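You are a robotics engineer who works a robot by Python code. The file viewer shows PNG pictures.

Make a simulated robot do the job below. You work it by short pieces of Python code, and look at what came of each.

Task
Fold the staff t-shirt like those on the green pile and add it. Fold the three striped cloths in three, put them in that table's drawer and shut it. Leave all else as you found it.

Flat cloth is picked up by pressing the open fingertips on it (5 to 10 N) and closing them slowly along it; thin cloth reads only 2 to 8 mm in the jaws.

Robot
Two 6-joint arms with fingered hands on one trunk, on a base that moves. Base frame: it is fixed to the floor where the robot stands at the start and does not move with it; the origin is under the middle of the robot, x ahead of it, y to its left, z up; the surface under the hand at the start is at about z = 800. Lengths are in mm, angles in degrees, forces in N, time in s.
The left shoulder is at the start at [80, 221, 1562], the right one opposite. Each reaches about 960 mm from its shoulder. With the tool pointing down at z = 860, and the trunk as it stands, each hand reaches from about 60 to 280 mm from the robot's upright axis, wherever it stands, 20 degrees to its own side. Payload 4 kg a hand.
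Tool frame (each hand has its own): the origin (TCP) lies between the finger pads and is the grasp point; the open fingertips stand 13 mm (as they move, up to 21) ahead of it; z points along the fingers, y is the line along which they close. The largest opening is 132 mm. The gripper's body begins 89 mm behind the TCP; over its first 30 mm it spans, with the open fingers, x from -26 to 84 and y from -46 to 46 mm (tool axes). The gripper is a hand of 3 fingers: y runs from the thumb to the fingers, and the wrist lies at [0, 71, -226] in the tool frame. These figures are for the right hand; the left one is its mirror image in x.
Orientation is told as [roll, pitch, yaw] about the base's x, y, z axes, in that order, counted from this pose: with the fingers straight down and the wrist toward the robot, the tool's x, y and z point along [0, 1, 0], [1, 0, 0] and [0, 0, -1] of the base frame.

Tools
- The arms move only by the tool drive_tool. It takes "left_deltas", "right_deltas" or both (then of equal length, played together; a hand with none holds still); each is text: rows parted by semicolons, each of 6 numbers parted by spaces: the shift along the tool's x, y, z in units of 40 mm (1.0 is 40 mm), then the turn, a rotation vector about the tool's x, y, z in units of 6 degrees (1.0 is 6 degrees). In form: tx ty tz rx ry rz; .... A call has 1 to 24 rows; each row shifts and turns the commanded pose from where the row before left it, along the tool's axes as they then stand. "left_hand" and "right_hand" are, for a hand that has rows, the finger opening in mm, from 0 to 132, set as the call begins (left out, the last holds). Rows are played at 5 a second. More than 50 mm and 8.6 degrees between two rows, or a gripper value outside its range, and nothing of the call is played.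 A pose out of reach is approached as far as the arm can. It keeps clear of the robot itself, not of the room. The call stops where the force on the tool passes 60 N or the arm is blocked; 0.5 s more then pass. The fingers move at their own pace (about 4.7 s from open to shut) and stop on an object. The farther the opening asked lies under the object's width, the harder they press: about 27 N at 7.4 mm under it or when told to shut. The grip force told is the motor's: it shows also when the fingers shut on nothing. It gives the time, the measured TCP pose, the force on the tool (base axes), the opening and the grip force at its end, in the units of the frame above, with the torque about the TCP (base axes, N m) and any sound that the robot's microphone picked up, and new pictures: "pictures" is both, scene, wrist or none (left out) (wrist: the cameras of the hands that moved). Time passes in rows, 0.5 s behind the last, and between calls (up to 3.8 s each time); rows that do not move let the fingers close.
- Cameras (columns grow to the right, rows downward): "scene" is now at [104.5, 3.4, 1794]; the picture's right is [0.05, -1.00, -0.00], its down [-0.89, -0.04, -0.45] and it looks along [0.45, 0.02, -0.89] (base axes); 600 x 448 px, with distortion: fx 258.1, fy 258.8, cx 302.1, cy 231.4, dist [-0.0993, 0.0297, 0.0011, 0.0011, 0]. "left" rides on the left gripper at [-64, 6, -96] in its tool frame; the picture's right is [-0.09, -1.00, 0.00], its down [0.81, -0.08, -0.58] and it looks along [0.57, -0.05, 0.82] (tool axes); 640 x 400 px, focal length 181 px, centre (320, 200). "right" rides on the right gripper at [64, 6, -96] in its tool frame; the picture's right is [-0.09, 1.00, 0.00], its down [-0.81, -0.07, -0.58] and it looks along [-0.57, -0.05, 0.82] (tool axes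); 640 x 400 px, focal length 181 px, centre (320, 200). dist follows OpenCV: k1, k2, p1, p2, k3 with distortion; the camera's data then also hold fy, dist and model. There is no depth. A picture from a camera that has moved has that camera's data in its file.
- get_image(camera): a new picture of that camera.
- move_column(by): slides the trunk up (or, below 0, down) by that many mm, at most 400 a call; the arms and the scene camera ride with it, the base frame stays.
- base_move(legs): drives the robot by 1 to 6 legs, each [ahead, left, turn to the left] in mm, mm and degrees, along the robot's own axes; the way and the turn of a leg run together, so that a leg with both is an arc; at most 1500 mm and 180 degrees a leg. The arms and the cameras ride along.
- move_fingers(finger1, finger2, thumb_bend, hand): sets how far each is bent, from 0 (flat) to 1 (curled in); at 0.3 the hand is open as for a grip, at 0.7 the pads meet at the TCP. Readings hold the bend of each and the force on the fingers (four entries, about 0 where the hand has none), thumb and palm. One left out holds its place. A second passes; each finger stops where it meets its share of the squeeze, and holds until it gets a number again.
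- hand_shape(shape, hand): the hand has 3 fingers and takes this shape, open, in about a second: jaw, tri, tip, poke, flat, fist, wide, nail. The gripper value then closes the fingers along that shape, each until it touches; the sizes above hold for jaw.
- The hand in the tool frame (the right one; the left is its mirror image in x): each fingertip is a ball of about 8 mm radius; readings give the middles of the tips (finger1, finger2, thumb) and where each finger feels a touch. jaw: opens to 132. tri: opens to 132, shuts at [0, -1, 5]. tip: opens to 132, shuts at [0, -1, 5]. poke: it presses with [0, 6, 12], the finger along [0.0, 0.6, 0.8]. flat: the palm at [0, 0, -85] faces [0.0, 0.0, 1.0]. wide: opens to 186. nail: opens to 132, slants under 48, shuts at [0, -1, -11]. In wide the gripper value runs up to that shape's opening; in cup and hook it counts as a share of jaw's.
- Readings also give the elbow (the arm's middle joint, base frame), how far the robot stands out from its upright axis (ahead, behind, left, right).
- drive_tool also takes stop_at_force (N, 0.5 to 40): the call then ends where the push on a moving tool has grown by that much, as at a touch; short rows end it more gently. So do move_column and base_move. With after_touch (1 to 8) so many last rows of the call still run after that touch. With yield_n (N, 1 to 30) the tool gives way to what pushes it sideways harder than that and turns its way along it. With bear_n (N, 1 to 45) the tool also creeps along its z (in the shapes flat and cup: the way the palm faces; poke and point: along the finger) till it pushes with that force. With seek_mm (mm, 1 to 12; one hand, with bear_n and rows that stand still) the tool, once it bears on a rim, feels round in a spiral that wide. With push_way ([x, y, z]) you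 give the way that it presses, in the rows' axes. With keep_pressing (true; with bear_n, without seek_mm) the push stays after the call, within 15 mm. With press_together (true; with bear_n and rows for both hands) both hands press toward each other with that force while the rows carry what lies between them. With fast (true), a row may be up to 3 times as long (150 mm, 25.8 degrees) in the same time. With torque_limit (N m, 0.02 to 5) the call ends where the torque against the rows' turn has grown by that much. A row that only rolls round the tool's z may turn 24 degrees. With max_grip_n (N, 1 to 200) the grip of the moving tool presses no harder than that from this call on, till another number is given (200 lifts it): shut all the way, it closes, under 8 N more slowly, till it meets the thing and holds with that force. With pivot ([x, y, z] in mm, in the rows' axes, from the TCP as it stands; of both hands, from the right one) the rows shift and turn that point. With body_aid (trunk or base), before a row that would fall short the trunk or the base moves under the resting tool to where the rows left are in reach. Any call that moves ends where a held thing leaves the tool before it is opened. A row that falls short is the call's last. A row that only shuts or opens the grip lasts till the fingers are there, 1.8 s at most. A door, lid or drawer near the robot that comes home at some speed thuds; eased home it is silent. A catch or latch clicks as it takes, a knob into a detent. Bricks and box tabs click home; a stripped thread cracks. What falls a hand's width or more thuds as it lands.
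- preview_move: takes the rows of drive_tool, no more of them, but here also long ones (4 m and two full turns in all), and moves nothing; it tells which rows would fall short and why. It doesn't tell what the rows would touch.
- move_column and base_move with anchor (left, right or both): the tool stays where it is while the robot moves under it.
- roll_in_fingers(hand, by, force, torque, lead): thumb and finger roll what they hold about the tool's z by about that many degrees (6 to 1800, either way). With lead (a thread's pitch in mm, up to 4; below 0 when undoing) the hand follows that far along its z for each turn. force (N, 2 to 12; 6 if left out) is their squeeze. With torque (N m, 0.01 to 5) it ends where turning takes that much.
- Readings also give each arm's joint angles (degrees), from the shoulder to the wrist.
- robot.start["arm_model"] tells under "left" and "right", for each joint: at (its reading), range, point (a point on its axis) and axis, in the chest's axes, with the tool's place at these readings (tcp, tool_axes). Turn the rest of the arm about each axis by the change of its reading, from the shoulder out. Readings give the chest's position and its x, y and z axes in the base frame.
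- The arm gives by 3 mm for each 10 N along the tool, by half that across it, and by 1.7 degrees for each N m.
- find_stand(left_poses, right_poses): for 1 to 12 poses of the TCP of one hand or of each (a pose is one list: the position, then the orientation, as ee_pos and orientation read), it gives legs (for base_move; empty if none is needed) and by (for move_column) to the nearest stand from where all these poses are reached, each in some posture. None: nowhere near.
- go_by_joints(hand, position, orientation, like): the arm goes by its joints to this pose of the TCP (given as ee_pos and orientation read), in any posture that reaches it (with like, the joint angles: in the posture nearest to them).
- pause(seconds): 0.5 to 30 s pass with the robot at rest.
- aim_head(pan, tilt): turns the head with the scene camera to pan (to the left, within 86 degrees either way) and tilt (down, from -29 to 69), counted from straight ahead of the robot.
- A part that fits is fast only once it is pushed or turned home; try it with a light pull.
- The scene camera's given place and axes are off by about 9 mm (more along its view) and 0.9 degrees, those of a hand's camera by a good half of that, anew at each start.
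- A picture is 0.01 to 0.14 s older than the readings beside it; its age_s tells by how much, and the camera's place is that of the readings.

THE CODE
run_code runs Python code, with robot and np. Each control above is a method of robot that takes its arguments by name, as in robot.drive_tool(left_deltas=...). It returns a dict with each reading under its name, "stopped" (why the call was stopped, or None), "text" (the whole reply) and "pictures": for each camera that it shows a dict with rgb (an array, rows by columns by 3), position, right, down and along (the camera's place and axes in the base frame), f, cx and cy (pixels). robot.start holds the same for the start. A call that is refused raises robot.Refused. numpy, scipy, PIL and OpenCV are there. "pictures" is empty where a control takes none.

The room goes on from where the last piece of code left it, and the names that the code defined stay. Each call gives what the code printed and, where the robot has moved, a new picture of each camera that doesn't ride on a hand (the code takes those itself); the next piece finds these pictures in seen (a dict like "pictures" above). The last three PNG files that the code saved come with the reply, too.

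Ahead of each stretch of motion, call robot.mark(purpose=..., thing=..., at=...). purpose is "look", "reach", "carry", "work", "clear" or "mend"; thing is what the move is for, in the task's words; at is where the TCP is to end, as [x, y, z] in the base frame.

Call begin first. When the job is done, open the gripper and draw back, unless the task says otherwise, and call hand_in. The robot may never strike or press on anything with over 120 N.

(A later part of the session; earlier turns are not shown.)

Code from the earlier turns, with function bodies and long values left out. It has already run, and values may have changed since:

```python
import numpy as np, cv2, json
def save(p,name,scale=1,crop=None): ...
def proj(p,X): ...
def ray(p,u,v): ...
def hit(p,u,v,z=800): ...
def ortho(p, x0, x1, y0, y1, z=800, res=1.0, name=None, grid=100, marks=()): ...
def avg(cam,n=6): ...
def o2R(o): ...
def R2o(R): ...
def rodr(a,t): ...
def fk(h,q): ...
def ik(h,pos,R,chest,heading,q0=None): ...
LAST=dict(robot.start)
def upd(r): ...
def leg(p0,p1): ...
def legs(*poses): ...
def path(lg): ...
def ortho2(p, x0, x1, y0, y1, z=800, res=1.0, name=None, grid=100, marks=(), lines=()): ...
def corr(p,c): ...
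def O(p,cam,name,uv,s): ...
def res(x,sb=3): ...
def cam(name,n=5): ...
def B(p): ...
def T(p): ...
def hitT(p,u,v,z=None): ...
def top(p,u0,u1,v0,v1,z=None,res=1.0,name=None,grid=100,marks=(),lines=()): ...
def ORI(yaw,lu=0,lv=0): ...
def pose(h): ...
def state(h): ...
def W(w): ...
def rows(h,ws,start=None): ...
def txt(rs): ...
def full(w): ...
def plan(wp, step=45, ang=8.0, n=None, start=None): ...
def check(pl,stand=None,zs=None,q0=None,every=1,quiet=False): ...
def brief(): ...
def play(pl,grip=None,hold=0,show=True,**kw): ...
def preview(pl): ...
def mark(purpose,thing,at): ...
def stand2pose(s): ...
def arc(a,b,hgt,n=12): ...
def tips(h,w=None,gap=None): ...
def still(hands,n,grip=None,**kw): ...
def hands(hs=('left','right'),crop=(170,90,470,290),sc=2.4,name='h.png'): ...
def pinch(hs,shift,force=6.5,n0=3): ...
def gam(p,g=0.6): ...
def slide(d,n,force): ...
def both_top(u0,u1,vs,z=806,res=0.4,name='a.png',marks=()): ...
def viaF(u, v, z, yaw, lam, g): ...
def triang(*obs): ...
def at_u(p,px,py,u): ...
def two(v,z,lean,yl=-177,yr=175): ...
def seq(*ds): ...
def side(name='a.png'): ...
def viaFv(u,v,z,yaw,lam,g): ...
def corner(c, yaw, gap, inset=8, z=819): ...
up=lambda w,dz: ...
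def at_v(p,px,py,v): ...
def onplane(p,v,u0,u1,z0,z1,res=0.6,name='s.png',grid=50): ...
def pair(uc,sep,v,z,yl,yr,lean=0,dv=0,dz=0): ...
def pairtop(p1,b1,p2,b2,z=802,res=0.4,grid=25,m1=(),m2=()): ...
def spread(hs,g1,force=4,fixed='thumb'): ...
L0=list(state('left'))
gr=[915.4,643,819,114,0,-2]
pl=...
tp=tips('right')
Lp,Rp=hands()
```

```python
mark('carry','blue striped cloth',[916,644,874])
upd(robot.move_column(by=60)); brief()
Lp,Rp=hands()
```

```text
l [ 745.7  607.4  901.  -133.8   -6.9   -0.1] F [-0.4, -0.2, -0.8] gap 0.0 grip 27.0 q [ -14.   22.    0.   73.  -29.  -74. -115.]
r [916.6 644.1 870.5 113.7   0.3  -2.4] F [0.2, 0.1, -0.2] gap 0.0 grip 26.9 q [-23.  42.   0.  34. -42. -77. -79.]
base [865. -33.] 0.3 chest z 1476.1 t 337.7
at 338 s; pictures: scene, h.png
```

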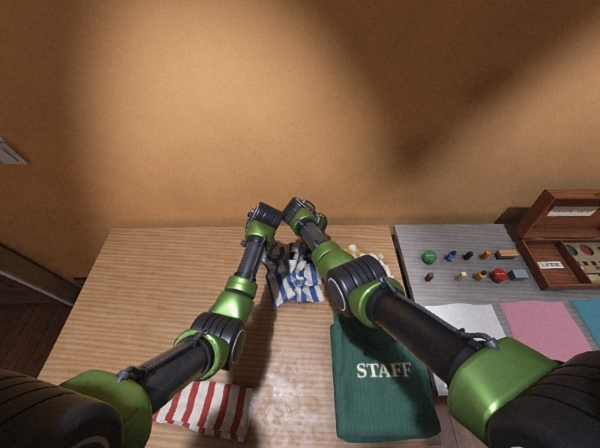

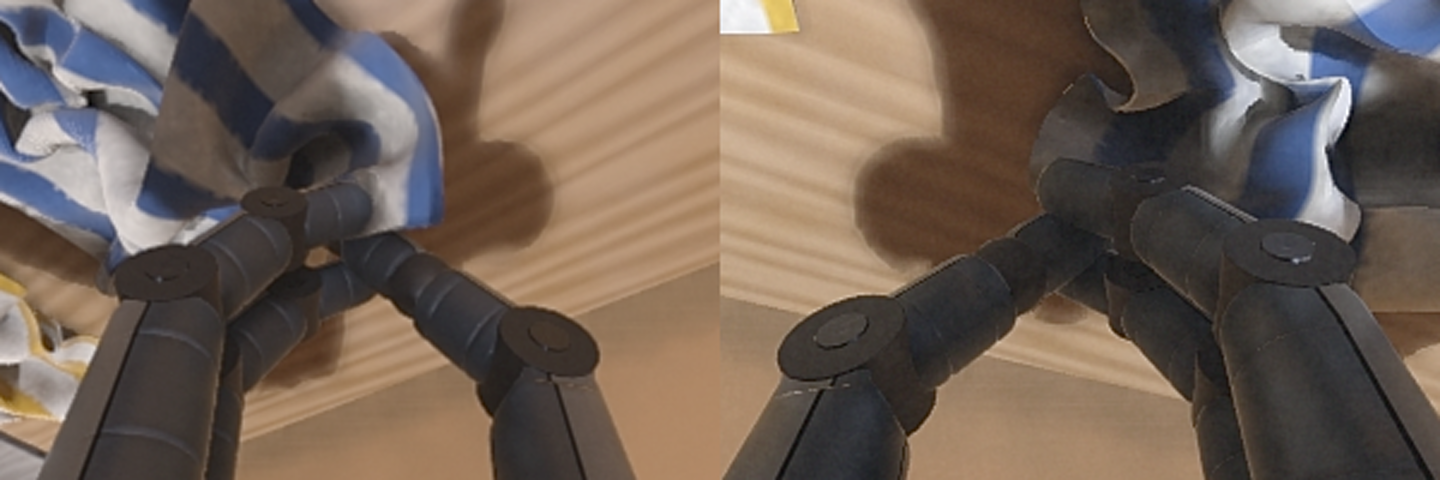

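```python
pl=plan(seq(pair(835,190,628,970,-134,126,0),pair(840,200,632,1100,-138,136,-2),pair(845,202,640,1235,-146,146,-4)),step=40)
check(pl); preview(pl)
```

```text
l [ 743.  617.  923. -134.   -3.   -0.] [ -15.   24.    0.   72.  -32.  -76. -116.] e0 elbow [ 694.  235. 1151.]
l [ 741.  625.  948. -134.   -1.   -0.] [ -16.   26.    0.   73.  -34.  -79. -118.] e0 elbow [ 699.  244. 1157.]
l [ 740.  628.  978. -134.    0.   -0.] [ -16.   27.    0.   76.  -35.  -83. -121.] e0 elbow [ 701.  250. 1161.]
l [ 740.  630. 1013. -135.    0.   -0.] [ -16.   28.    0.   81.  -34.  -87. -124.] e0 elbow [ 702.  254. 1164.]
l [ 740.  631. 1050. -136.    0.   -1.] [ -16.   29.    0.   85.  -34.  -90. -128.] e0 elbow [ 703.  260. 1168.]
l [ 740.  632. 1087. -137.    0.   -2.] [ -16.   31.    0.   89.  -33.  -93. -132.] e0 elbow [ 705.  268. 1174.]
l [ 740.  633. 1124. -139.    0.   -2.] [ -15.   33.    0.   92.  -33.  -96. -136.] e0 elbow [ 708.  279. 1183.]
l [ 741.  635. 1161. -141.    0.   -3.] [ -15.   35.    0.   94.  -32.  -99. -139.] e0 elbow [ 711.  292. 1194.]
l [ 742.  637. 1198. -143.    0.   -3.] [ -15.   38.    0.   96.  -32. -101. -143.] e0 elbow [ 714.  306. 1207.]
l [ 744.  640. 1235. -146.    0.   -4.] [ -15.   42.    0.   97.  -31. -104. -147.] e0 elbow [ 718.  321. 1223.]
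left worst 0.0 maxdq 5 elbow zmin 1151
r [922. 636. 906. 119.   0.  -1.] [-22.  36.   0.  49. -40. -82. -91.] e0 elbow [ 991.  286. 1196.]
r [927. 630. 943. 123.   0.  -0.] [ -22.   33.    0.   61.  -39.  -86. -101.] e0 elbow [ 998.  272. 1183.]
r [931. 628. 979. 127.   0.  -0.] [ -22.   32.    0.   69.  -38.  -89. -108.] e0 elbow [1002.  267. 1178.]
r [ 934.  629. 1016.  130.    0.   -0.] [ -21.   32.    0.   75.  -38.  -91. -115.] e0 elbow [1004.  267. 1178.]
r [ 937.  630. 1052.  133.    0.   -1.] [ -21.   32.    0.   80.  -37.  -94. -120.] e0 elbow [1004.  270. 1180.]
r [ 939.  631. 1087.  135.    0.   -2.] [ -21.   33.    0.   85.  -37.  -96. -125.] e0 elbow [1003.  276. 1184.]
r [ 941.  633. 1124.  138.    0.   -2.] [ -20.   35.    0.   88.  -36.  -98. -130.] e0 elbow [1002.  284. 1191.]
r [ 943.  635. 1161.  141.    0.   -3.] [ -20.   37.    0.   91.  -35. -100. -135.] e0 elbow [ 999.  295. 1201.]
r [ 945.  637. 1198.  143.    0.   -3.] [ -20.   40.    0.   93.  -34. -102. -140.] e0 elbow [ 996.  308. 1214.]
r [ 946.  640. 1235.  146.    0.   -4.] [ -19.   43.    0.   94.  -33. -104. -144.] e0 elbow [ 993.  322. 1229.]
right worst 0.0 maxdq 16 elbow zmin 1178
left hand would fall short: row 2 (row 2: the arm would meet the other arm; short by 6.0 mm and 1.0 degrees; another posture of the arm reaches the last pose; with body_aid the robot looks for a place from which the rows are in reach)
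left fingertips at the last pose, as now bent (base frame): [[901.0, 225.0, 1230.0], [919.0, 241.0, 1233.0], [907.0, 237.0, 1233.0]]
right fingertips at the last pose, as now bent (base frame): [[1117.0, 213.0, 1231.0], [1099.0, 229.0, 1232.0], [1108.0, 221.0, 1233.0]]
at 338 s; pictures: scene
```

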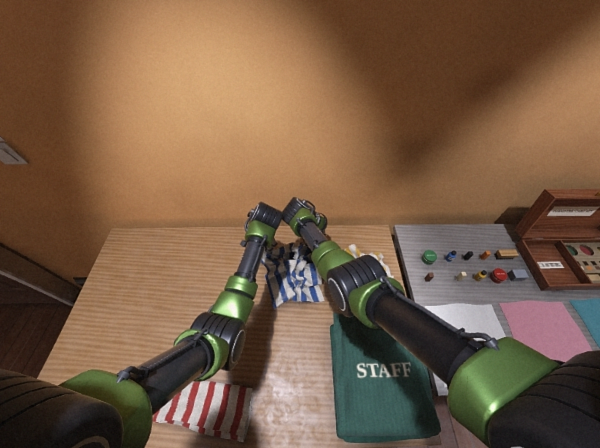

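```python
w1=pair(835,190,628,970,-138,130,0); w1['left'][4]=-4
pl=plan(seq(w1,pair(840,200,632,1100,-141,138,-2),pair(845,202,640,1235,-146,146,-4)),step=34)
check(pl,quiet=True); r=robot.preview_move(**{h+'_deltas':txt(rows(h,pl[h])) for h in pl}); print(r['text'][:200])
if 'every row is in reach' in r['text']:
    mark('carry','blue striped cloth',pl['right'][-1])
    play(pl)
    Lp,Rp=hands(crop=(0,0,640,400),sc=1.2)
    p=cam('scene'); save(p,'s.png',2)
```

```text
left worst 0.0 maxdq 4 elbow zmin 1148
right worst 0.0 maxdq 15 elbow zmin 1175
every row is in reach
left fingertips at the last pose, as now bent (base frame): [[900.0, 225.0, 1230.0], [919.0, 241.0, 1233.0], [907.0, 238.0, 1233.0]]
right fingertips at the last pose, as now ben
stopped: None ["left joints allow a turn about the tool's z of: [30.0, -30.0]", "right joints allow a turn about the tool's z of: [20.0, -30.0]"]
l [ 743.3  639.9 1235.  -146.2   -0.4   -3.7] F [-0.1, 0.0, -0.4] gap 0.0 grip 26.4 q [ -15.   42.    0.   98.  -30. -104. -148.]
r [ 944.7  639.7 1235.4  146.1   -0.    -4. ] F [0.3, -0.1, 0.1] gap 0.0 grip 2.8 q [ -20.   43.    0.   95.  -34. -105. -144.]
base [865. -33.] 0.3 chest z 1476.2 t 341.1
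at 343 s; pictures: scene, h.png, s.png
```

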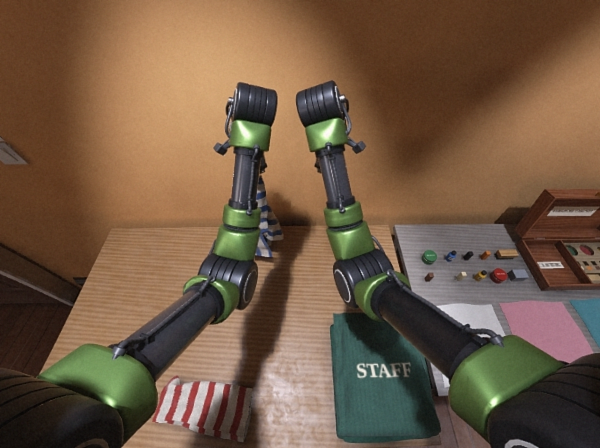

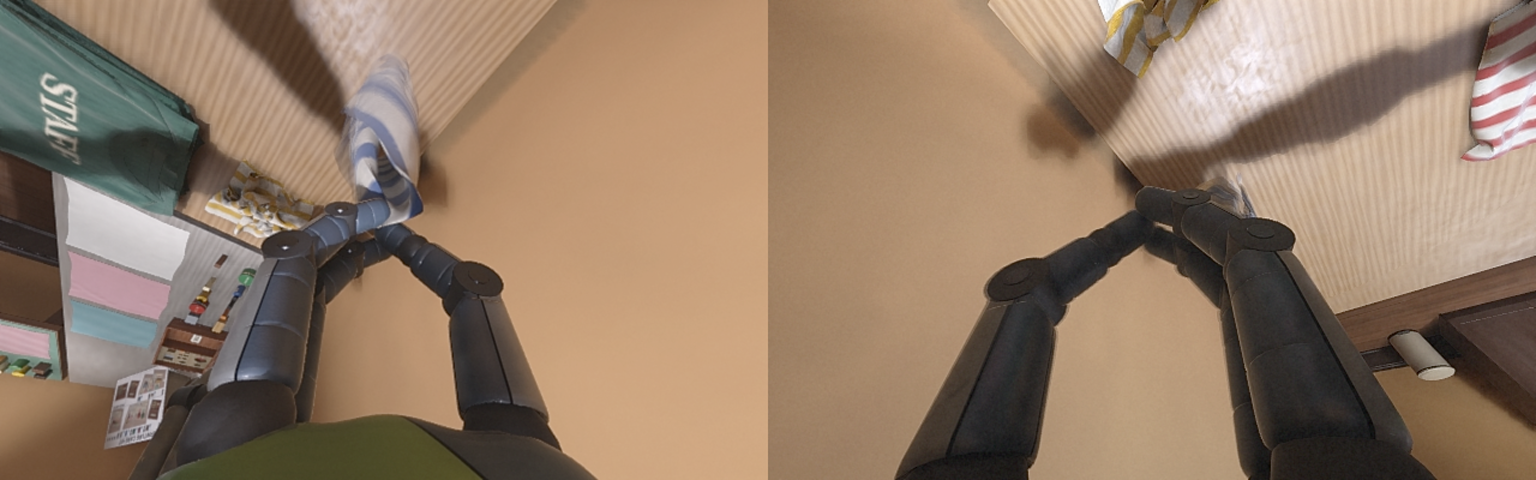

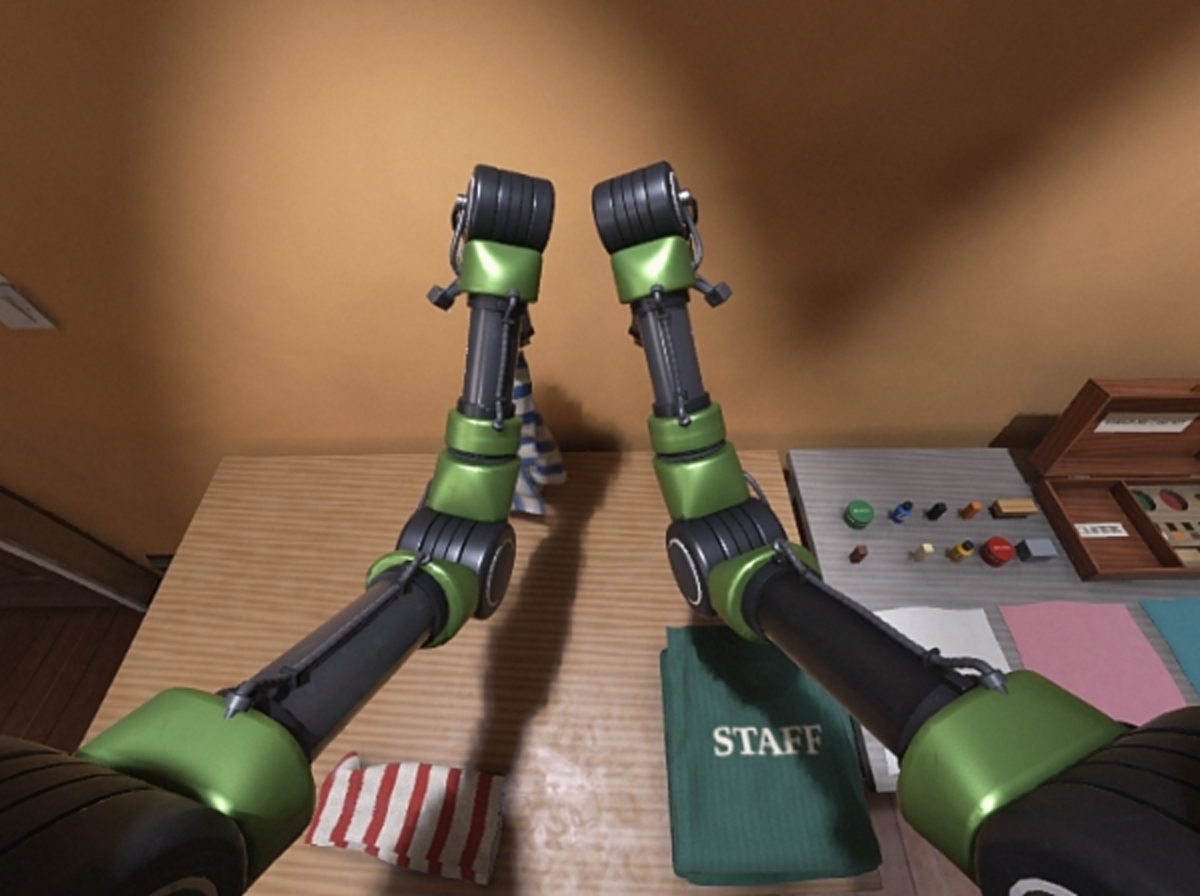

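```python
Lp=cam('left',5); Rp=cam('right',5); p=cam('scene',6)
save(gam(Lp,0.8),'a.png',6,crop=(250,20,400,210))
save(gam(p,0.8),'s.png',9,crop=(225,150,315,275))
save(gam(Rp,0.7),'b.png',6,crop=(330,110,480,230))
print(LAST['right_fingertips'],LAST['left_fingertips'])
```

```text
[[12.4, 2.3, 4.3], [-11.3, 2.9, 4.1], [0.2, -4.0, 1.3]] [[-11.9, 5.1, 5.2], [12.1, 1.2, 3.3], [0.1, -1.9, 3.6]]
at 349 s; pictures: a.png, s.png, b.png
```

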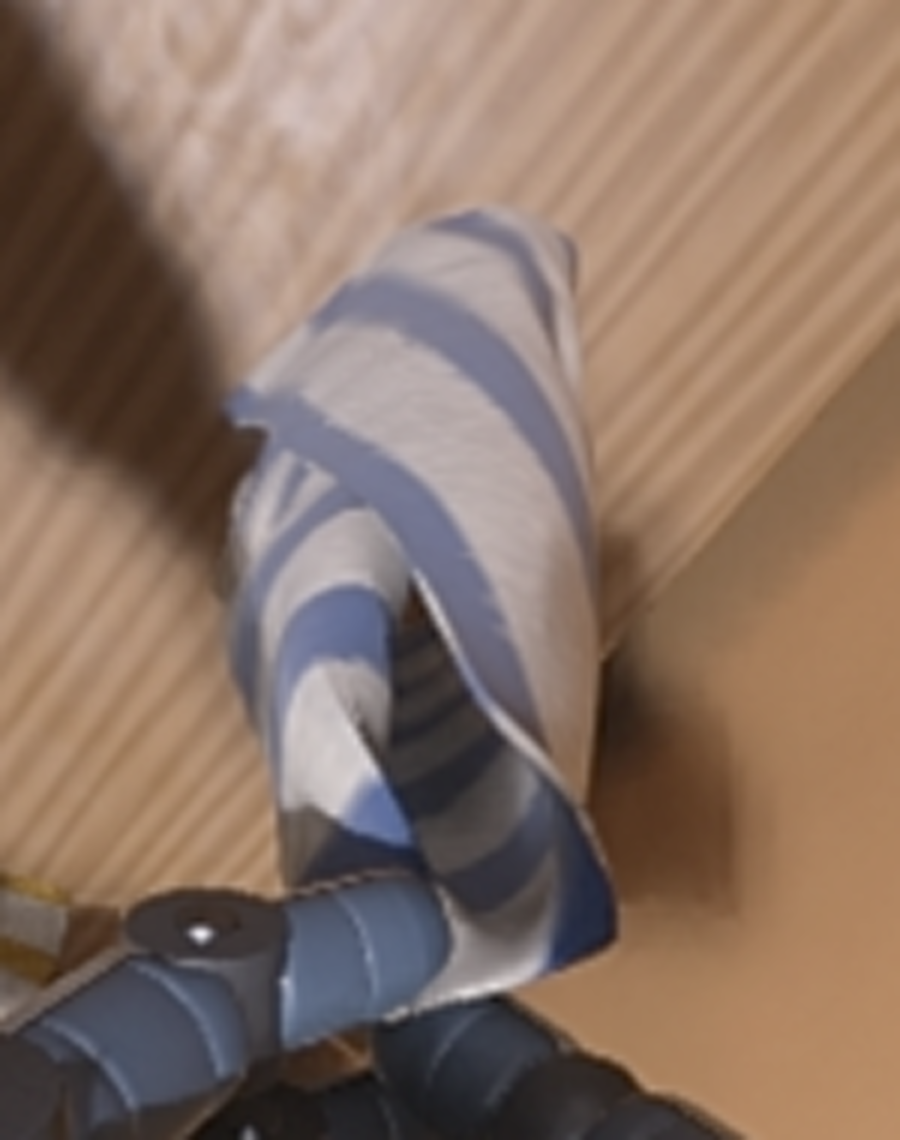

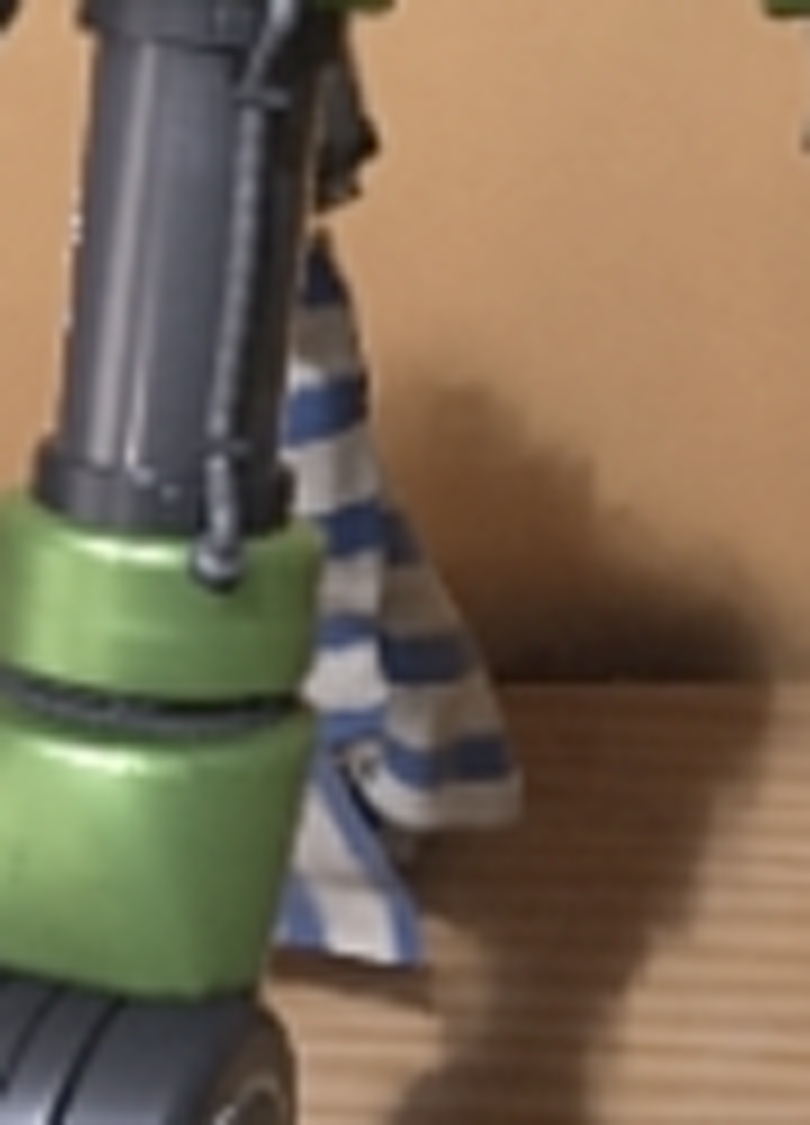

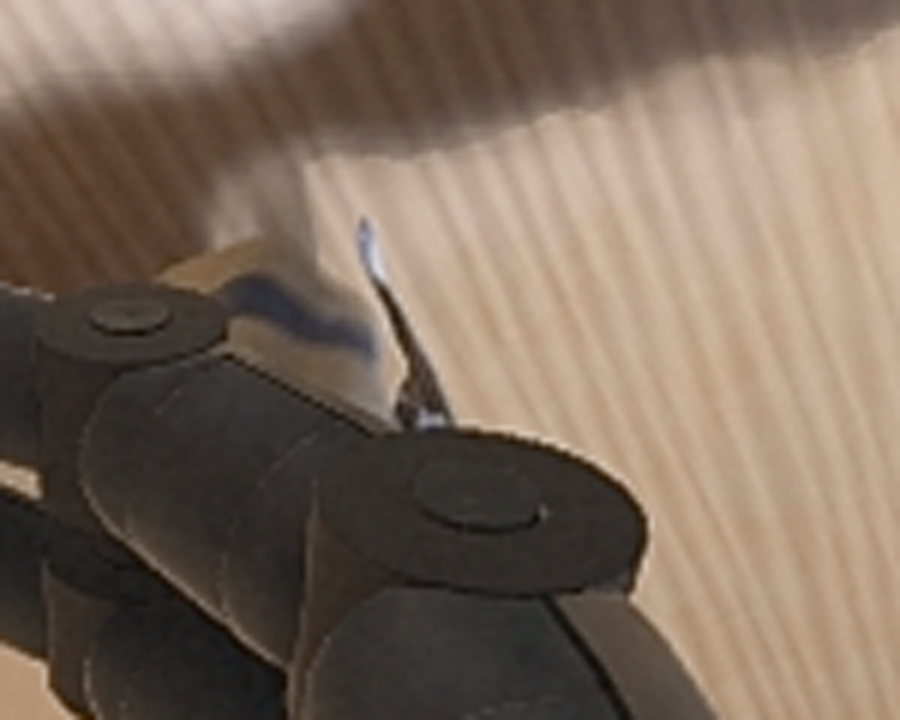

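```python
for v in (600,620,640,660,680):
    x=at_v(p,282.8,240,v); print(v,x.round(),np.linalg.norm(x-np.array([743,640,1231])).round())
print(triang((p,282.8,241),(Rp,330+262/6,110+232/6)))
print(triang((p,225+420/9,150+962/9),(Rp,330+365/6,110+218/6)))
print(triang((p,225+420/9,150+962/9),(Lp,250+228/6,20+410/6)))
print(triang((p,282.8,241),(Lp,250+235/6,20+660/6)))
for i in range(3):
    q=cam('scene',1); 
    save(gam(q,0.8),'t%d.png'%i,7,crop=(225,150,315,275))
```

```text
600 [806. 600. 949.] 292.0
620 [804. 620. 919.] 319.0
640 [801. 640. 889.] 347.0
660 [799. 660. 859.] 377.0
680 [797. 680. 829.] 408.0
[802.38 615.92 920.57]
[757.34 581.35 867.05]
[759.66 584.26 858.87]
[810.5  625.64 913.48]
at 352 s; pictures: t0.png, t1.png, t2.png
```

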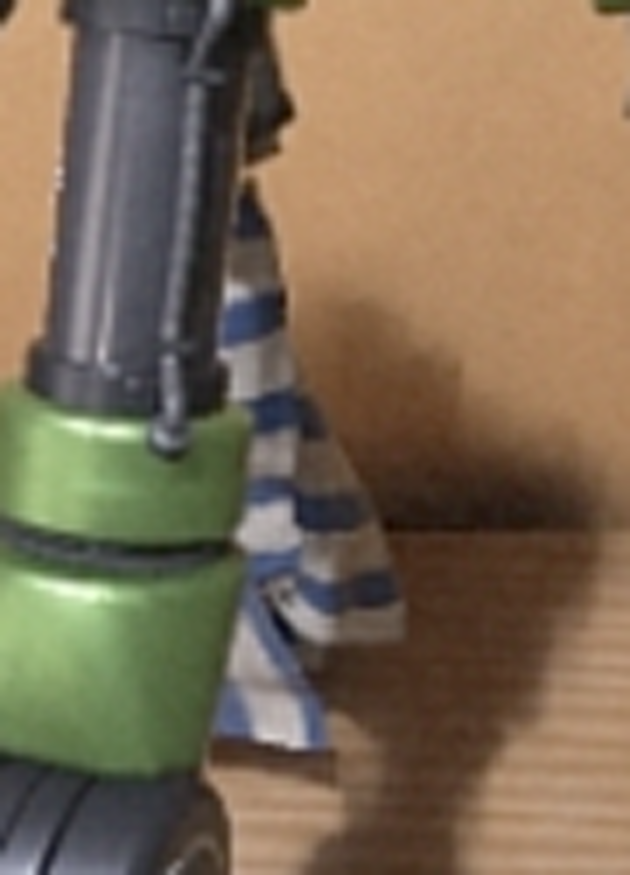

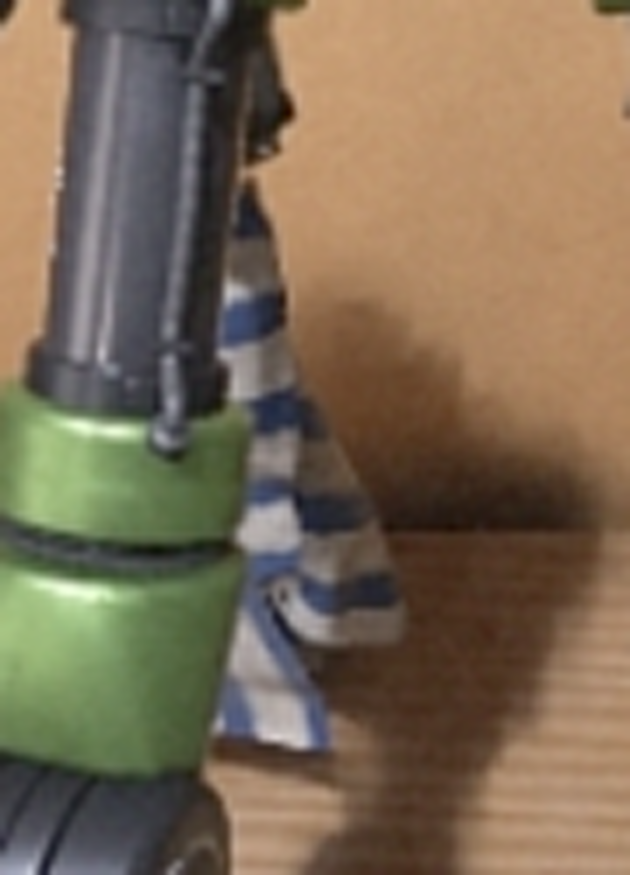

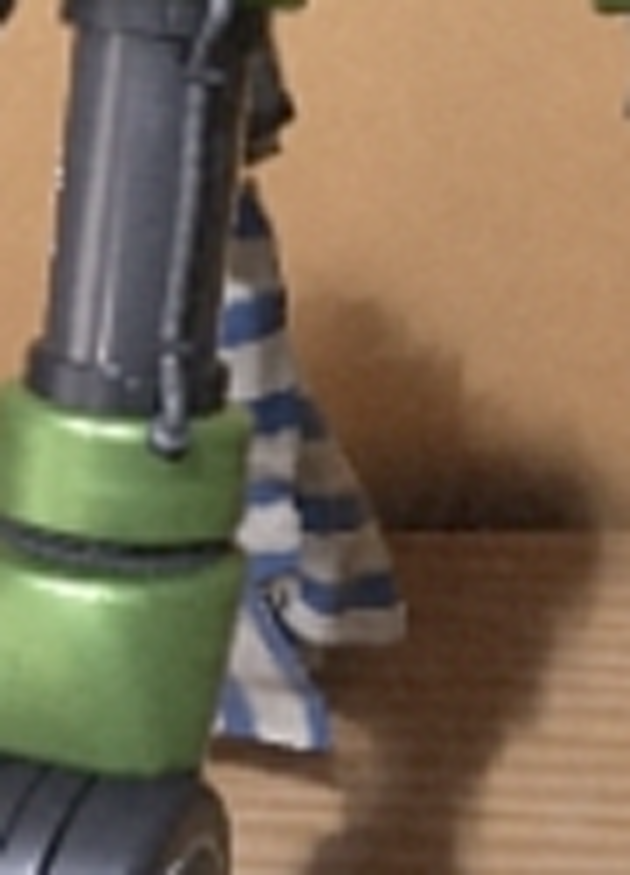

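```python
st=(470,-127,0)
lg=legs(stand2pose(st)); print(lg)
# candidate poses for the regrip, tested at that stand
for w in ([450,470,1290,-160,0,-14],[450,450,1270,-150,0,-14],[470,470,1290,-146,-10,-14]):
    check({'left':[w]},stand=st)
for w in ([560,430,1000,180,50,0],[560,430,1000,150,50,0],[560,430,1000,180,60,-20],[500,430,930,180,50,-10],[500,430,930,180,70,-10]):
    check({'right':[w]},stand=st)
```

```text
[[-93.3, 395.7, -0.3]]
l [ 450  470 1290 -160    0  -14] [ -29.   39.    0.  114.  -36. -105. -154.] e0 elbow [ 379.  183. 1208.]
left worst 0.0 maxdq 15 elbow zmin 1208
l [ 450  450 1270 -150    0  -14] [ -32.   36.    0.  115.  -43. -108. -146.] e0 elbow [ 380.  166. 1194.]
left worst 0.0 maxdq 17 elbow zmin 1194
l [ 470  470 1290 -146  -10  -14] [ -29.   40.    0.  112.  -36. -111. -137.] e0 elbow [ 378.  189. 1213.]
left worst 0.0 maxdq 14 elbow zmin 1213
r [ 560  430 1000  180   50    0] [   6.    4.    0.   99.   46.  -63. -172.] e3 elbow [ 697.   19. 1106.]
right worst 2.7 maxdq 80 elbow zmin 1106
r [ 560  430 1000  150   50    0] [   3.    6.    0.  101.   25.  -73. -137.] e0 elbow [ 694.   31. 1108.]
right worst 0.0 maxdq 59 elbow zmin 1108
r [ 560  430 1000  180   60  -20] [   4.   -6.    0.  105.   50.  -41. -172.] e36 elbow [ 691.  -48. 1100.]
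right worst 36.1 maxdq 84 elbow zmin 1100
r [500 430 930 180  50 -10] [  -6.   -2.    0.   93.   42.  -38. -172.] e15 elbow [ 688.  -19. 1101.]
right worst 15.4 maxdq 75 elbow zmin 1101
r [500 430 930 180  70 -10] [  -2.   -2.    0.   89.   58.  -37. -172.] e49 elbow [ 690.  -19. 1101.]
right worst 48.7 maxdq 92 elbow zmin 1101
at 352 s; pictures: none, as the robot has not moved
```

```python
mark('carry','blue striped cloth',[348,546,1235])
r=upd(robot.base_move(legs=lg)); print(r['stopped']); brief()
p=cam('scene',4); Lp=cam('left',3); Rp=cam('right',3)
save(gam(Lp,0.8),'a.png',5,crop=(230,20,420,210))
save(gam(p,0.8),'s.png',6,crop=(190,150,340,300))
```

```text
None
l [ 353.6  550.8 1234.9 -146.4   -0.3   -4.1] F [-0.3, 0.0, -0.3] gap 0.0 grip 26.9 q [ -15.   42.    0.   98.  -31. -104. -148.]
r [ 553.7  549.5 1234.6  145.9   -0.2   -3.9] F [0.3, 0.0, -0.3] gap 0.0 grip 3.1 q [ -20.   43.    0.   95.  -34. -105. -144.]
base [ 473. -119.] 0.1 chest z 1476.2 t 354.5
at 356 s; pictures: scene, a.png, s.png
```

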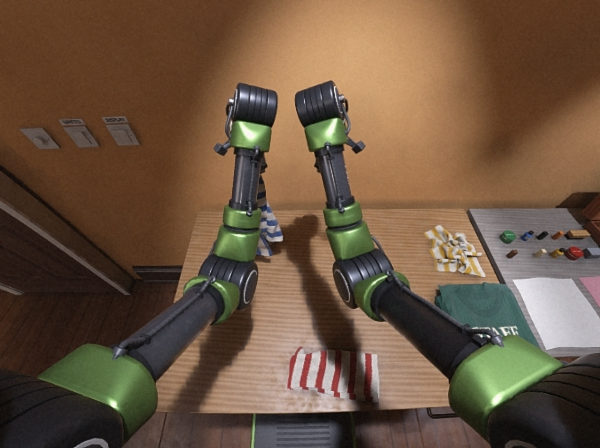

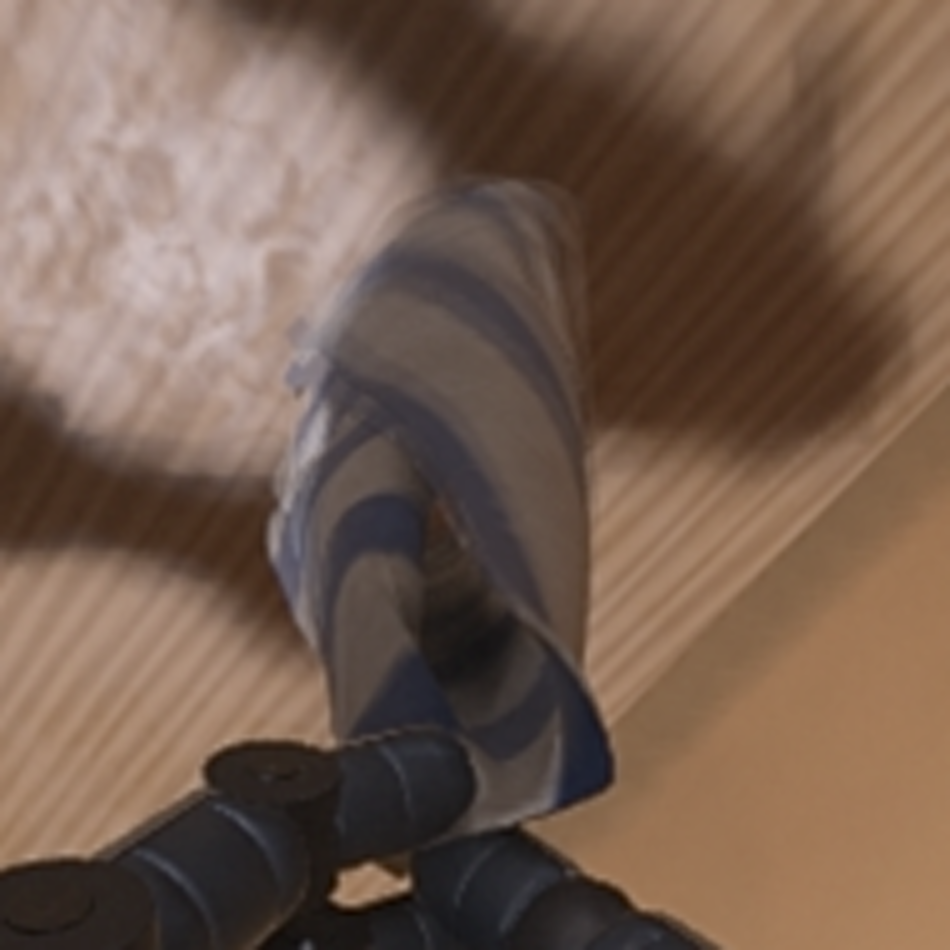

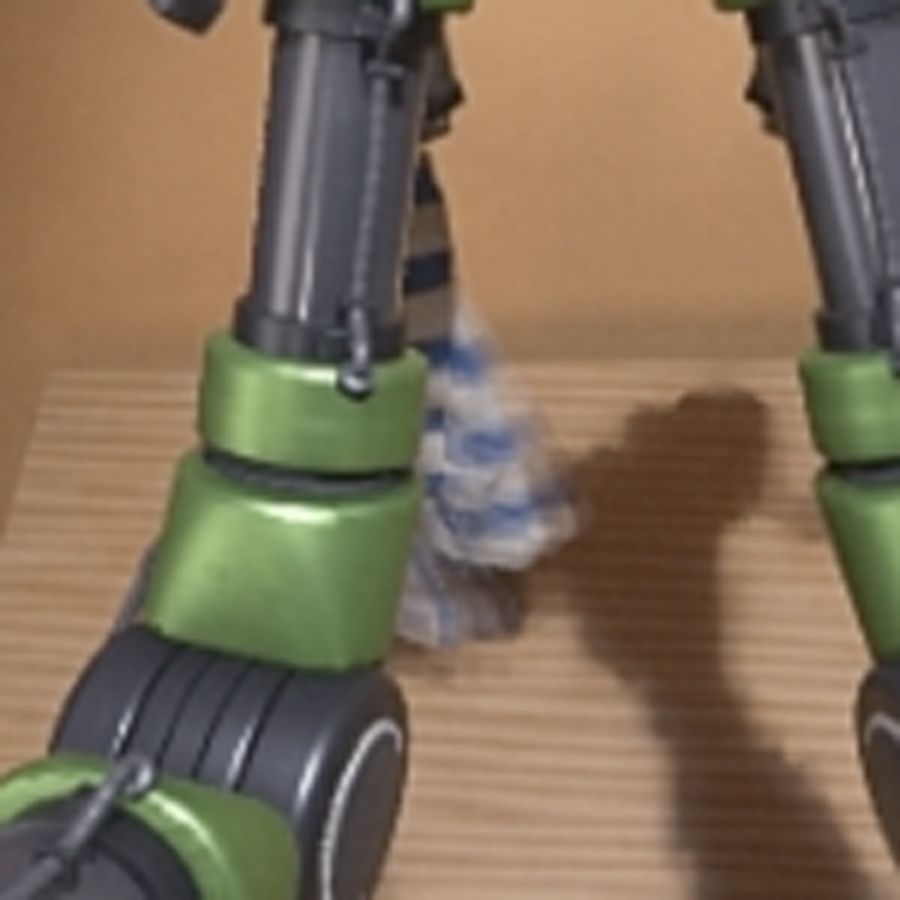

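```python
pl=plan({'left':[[390,530,1250,-146,0,-6],[440,510,1262,-146,0,-9]],
         'right':[[620,500,1130,155,25,0],[640,460,1010,165,50,0]]},step=32)
check(pl,every=3); r=robot.preview_move(**{h+'_deltas':txt(rows(h,pl[h])) for h in pl}); print(r['text'][:200])
if 'every row is in reach' in r['text']:
    mark('mend','blue striped cloth',pl['right'][-1])
    play(pl,grip={'right':44})
```

```text
l [ 360.  546. 1238. -146.   -0.   -4.] [ -16.   42.    0.   98.  -31. -104. -147.] e0 elbow [ 330.  230. 1222.]
l [ 384.  533. 1248. -146.   -0.   -6.] [ -19.   41.    0.  100.  -34. -106. -146.] e0 elbow [ 345.  224. 1221.]
l [ 416.  519. 1257. -146.    0.   -8.] [ -23.   41.    0.  102.  -37. -107. -144.] e0 elbow [ 363.  217. 1220.]
l [ 440.  510. 1262. -146.    0.   -9.] [ -26.   41.    0.  103.  -40. -108. -143.] e0 elbow [ 377.  210. 1220.]
left worst 0.0 maxdq 2 elbow zmin 1220
r [ 572.  538. 1214.  148.    5.   -3.] [ -16.   39.    0.   98.  -26. -104. -144.] e0 elbow [ 624.  221. 1211.]
r [ 615.  506. 1146.  154.   21.   -0.] [  -3.   27.    0.  106.   -1.  -98. -144.] e0 elbow [ 684.  168. 1160.]
r [ 635.  477. 1066.  160.   39.    0.] [   8.   15.    0.  104.   23.  -82. -151.] e0 elbow [ 714.   95. 1124.]
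r [ 640.  460. 1010.  165.   50.    0.] [  14.   10.    0.   96.   40.  -72. -162.] e0 elbow [ 720.   62. 1114.]
right worst 0.0 maxdq 9 elbow zmin 1114
every row is in reach
left fingertips at the last pose, as now bent (base frame): [[586.0, 119.0, 1256.0], [604.0, 134.0, 1260.0], [592.0, 131.0, 1260.0]]
right fingertips at the last pose, as now ben
stopped: None ["left joints allow a turn about the tool's z of: [40.0, -20.0]", "right joints allow a turn about the tool's z of: [80.0, 0.0]"]
l [ 438.   508.2 1262.5 -145.8   -0.1   -9.2] F [-0.4, 1.0, -0.2] gap 0.0 grip 26.4 q [ -26.   41.    0.  104.  -40. -108. -143.]
r [ 639.   459.2 1010.8  164.7   50.    -0.1] F [1.4, -1.5, 0.5] gap 43.2 grip 0.0 q [  14.   10.    0.   97.   40.  -73. -161.]
base [ 473. -119.] 0.1 chest z 1476.2 t 362.0
at 362 s; pictures: scene
```

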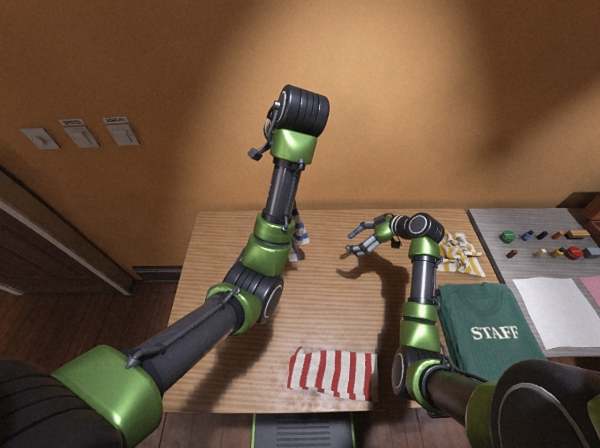

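```python
p=cam('scene',3); Lp=cam('left',2); Rp=cam('right',2)
save(gam(Lp,0.8),'a.png',5,crop=(230,20,420,210))
save(gam(p,0.8),'s.png',6,crop=(220,150,370,310))
Rp2=dict(Rp); Rp2['rgb']=Rp['rgb']; save(gam(Rp,0.7),'b.png',2)
```

```text
at 364 s; pictures: a.png, s.png, b.png
```

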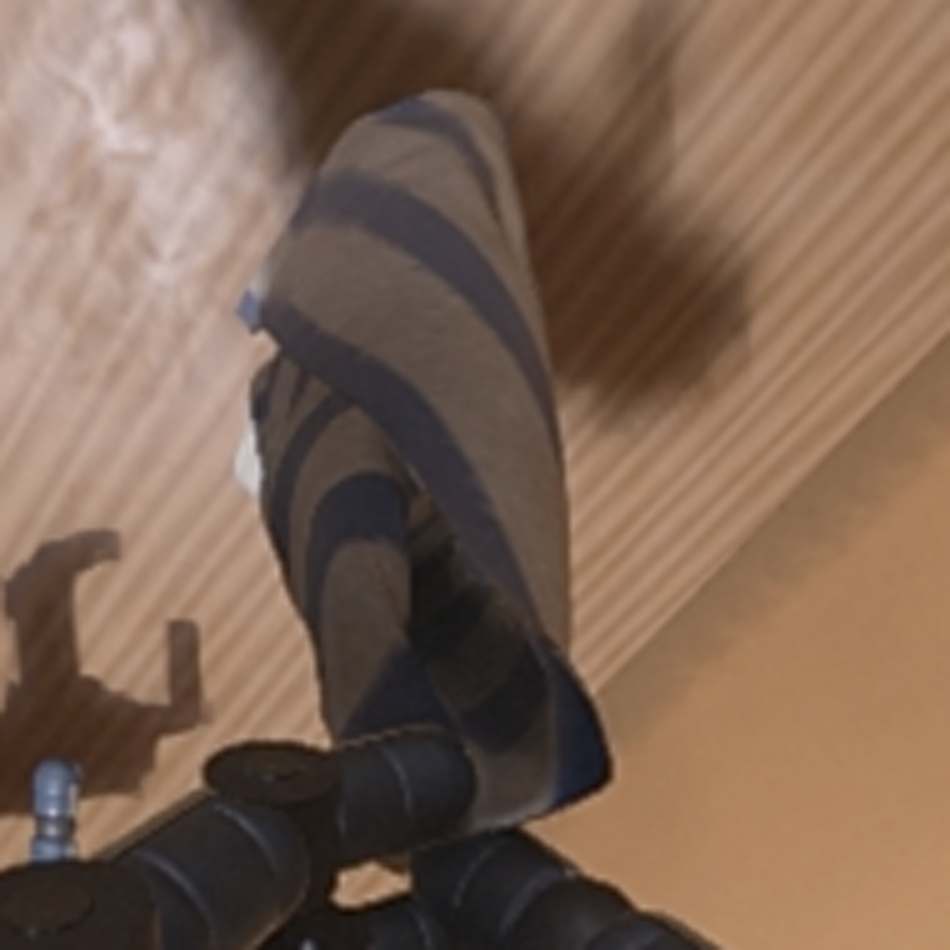

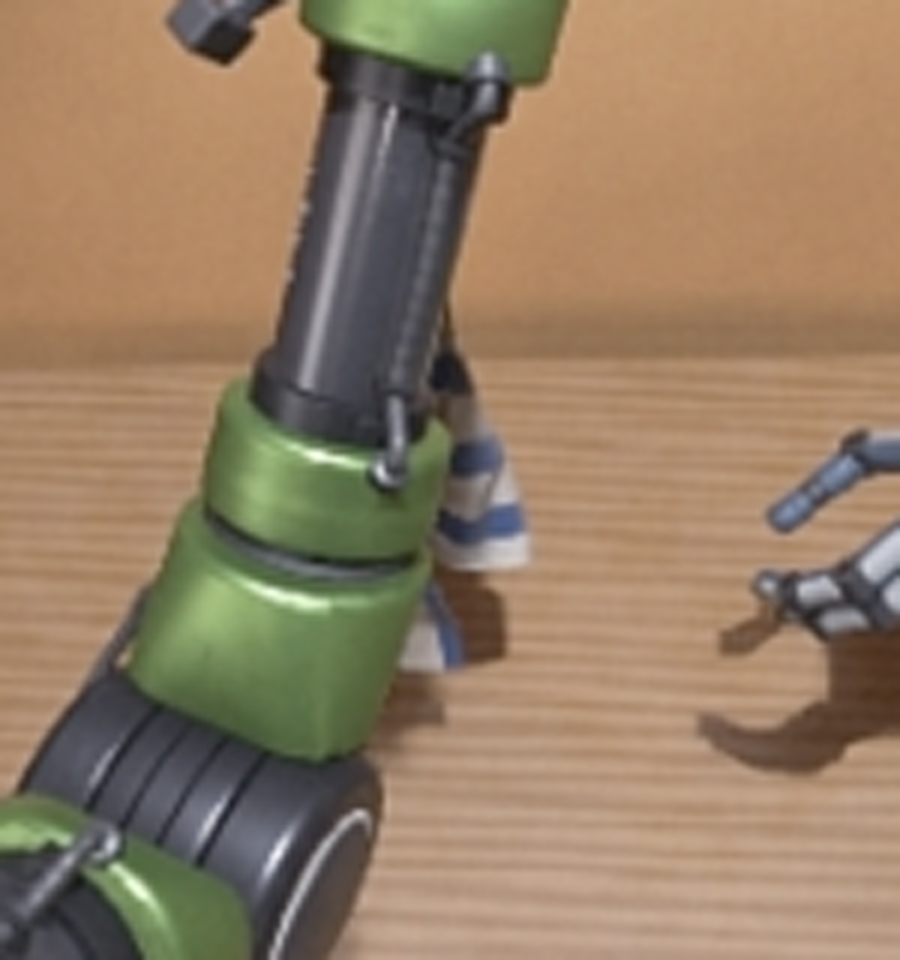

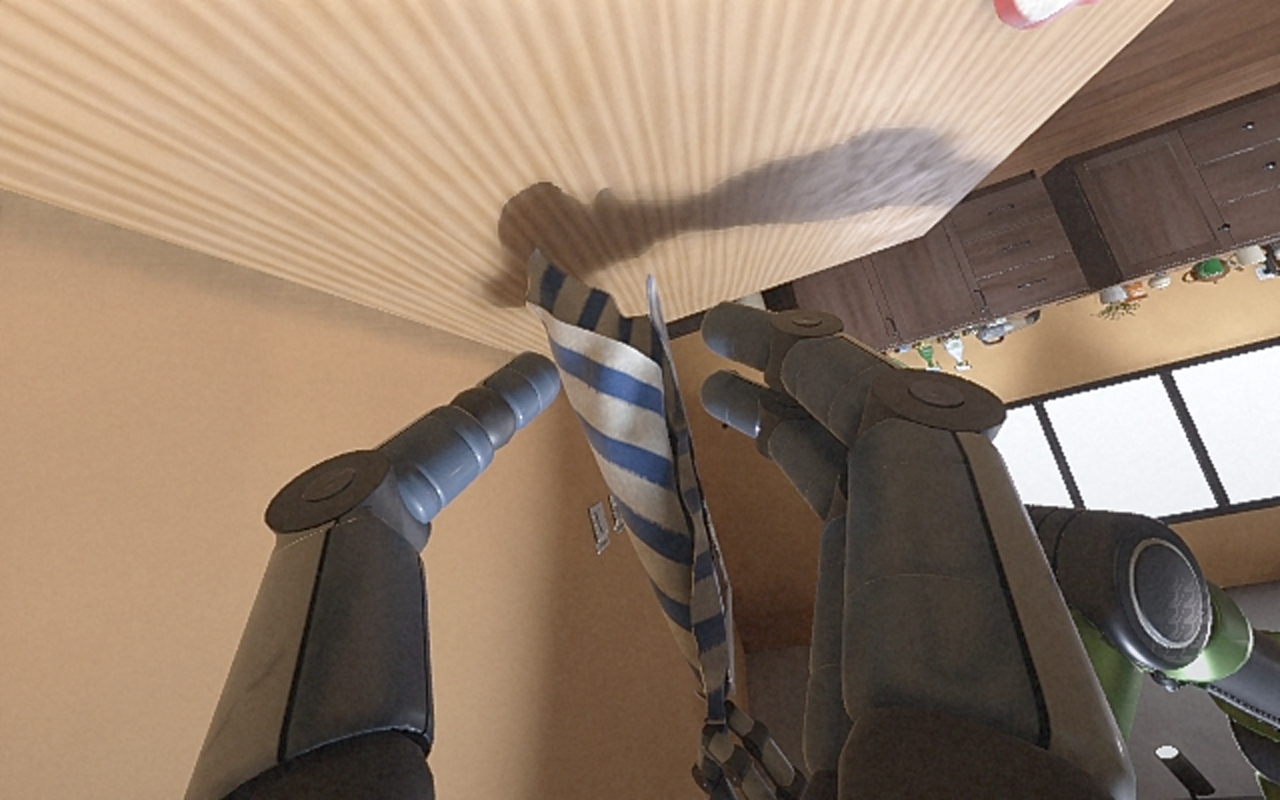

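```python
p=cam('scene',3); Lp=cam('left',3); Rp=cam('right',3)
onplaneU=None
im=gam(Rp,0.55); im=im['rgb'] if isinstance(im,dict) else im
c=im[110:380,245:385][::-1,::-1]
save(np.ascontiguousarray(c),'b.png',5)
save(gam(p,0.7),'s.png',12,crop=(270,195,325,275))
```

```text
at 367 s; pictures: b.png, s.png
```

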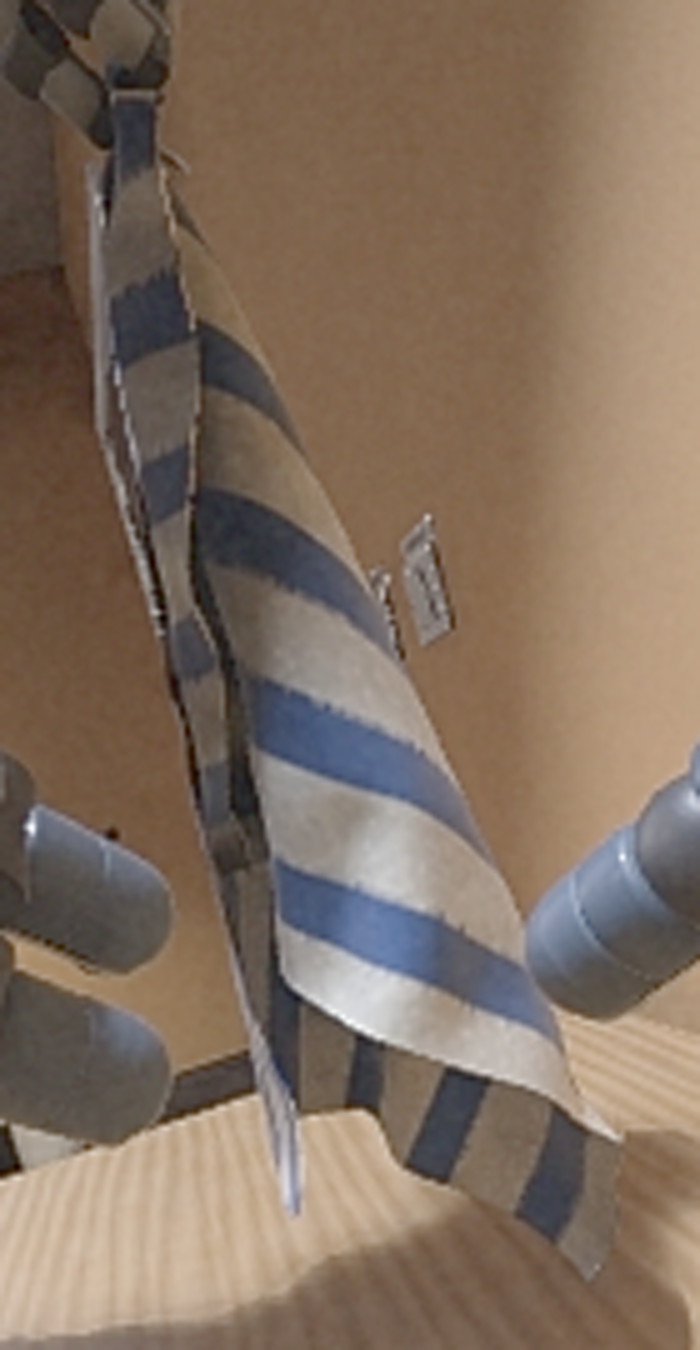

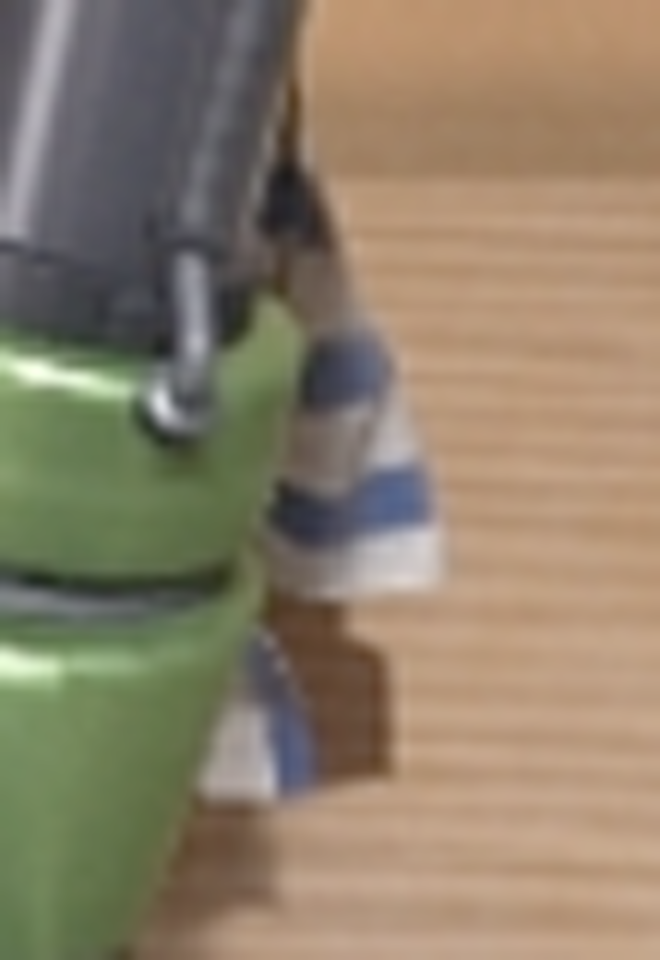

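```python
Cx=triang((p,296.3,261),(Rp,326.1,136.5)); print('C',Cx)
save(gam(Lp,0.6),'a.png',10,crop=(265,25,355,125))
for (x,y) in [(292,1215),(285,1130),(262,1080),(230,930),(180,700)]:
    print((x,y),at_u(Rp,384.5-x/5,379.5-y/5,Cx[0]).round())
print('D',at_u(Rp,384.5-595/5,379.5-1275/5,450).round(), hitT(Rp,384.5-595/5,379.5-1275/5,800).round())
print(triang((p,270+440/12,195+580/12),(Rp,384.5-420/5,379.5-1058/5)))
print(T(Lp['position']),T(Rp['position']))
```

```text
C [460.09 454.89 898.25]
(292, 1215) [460. 457. 900.]
(285, 1130) [460. 463. 928.]
(262, 1080) [460. 460. 946.]
(230, 930) [460. 464. 995.]
(180, 700) [ 460.  469. 1068.]
D [450. 558. 832.] [402. 578. 800.]
[498.45 499.39 946.18]
[ 385.76  446.93 1356.08] [ 744.53  436.46 1029.23]
at 367 s; pictures: a.png
```

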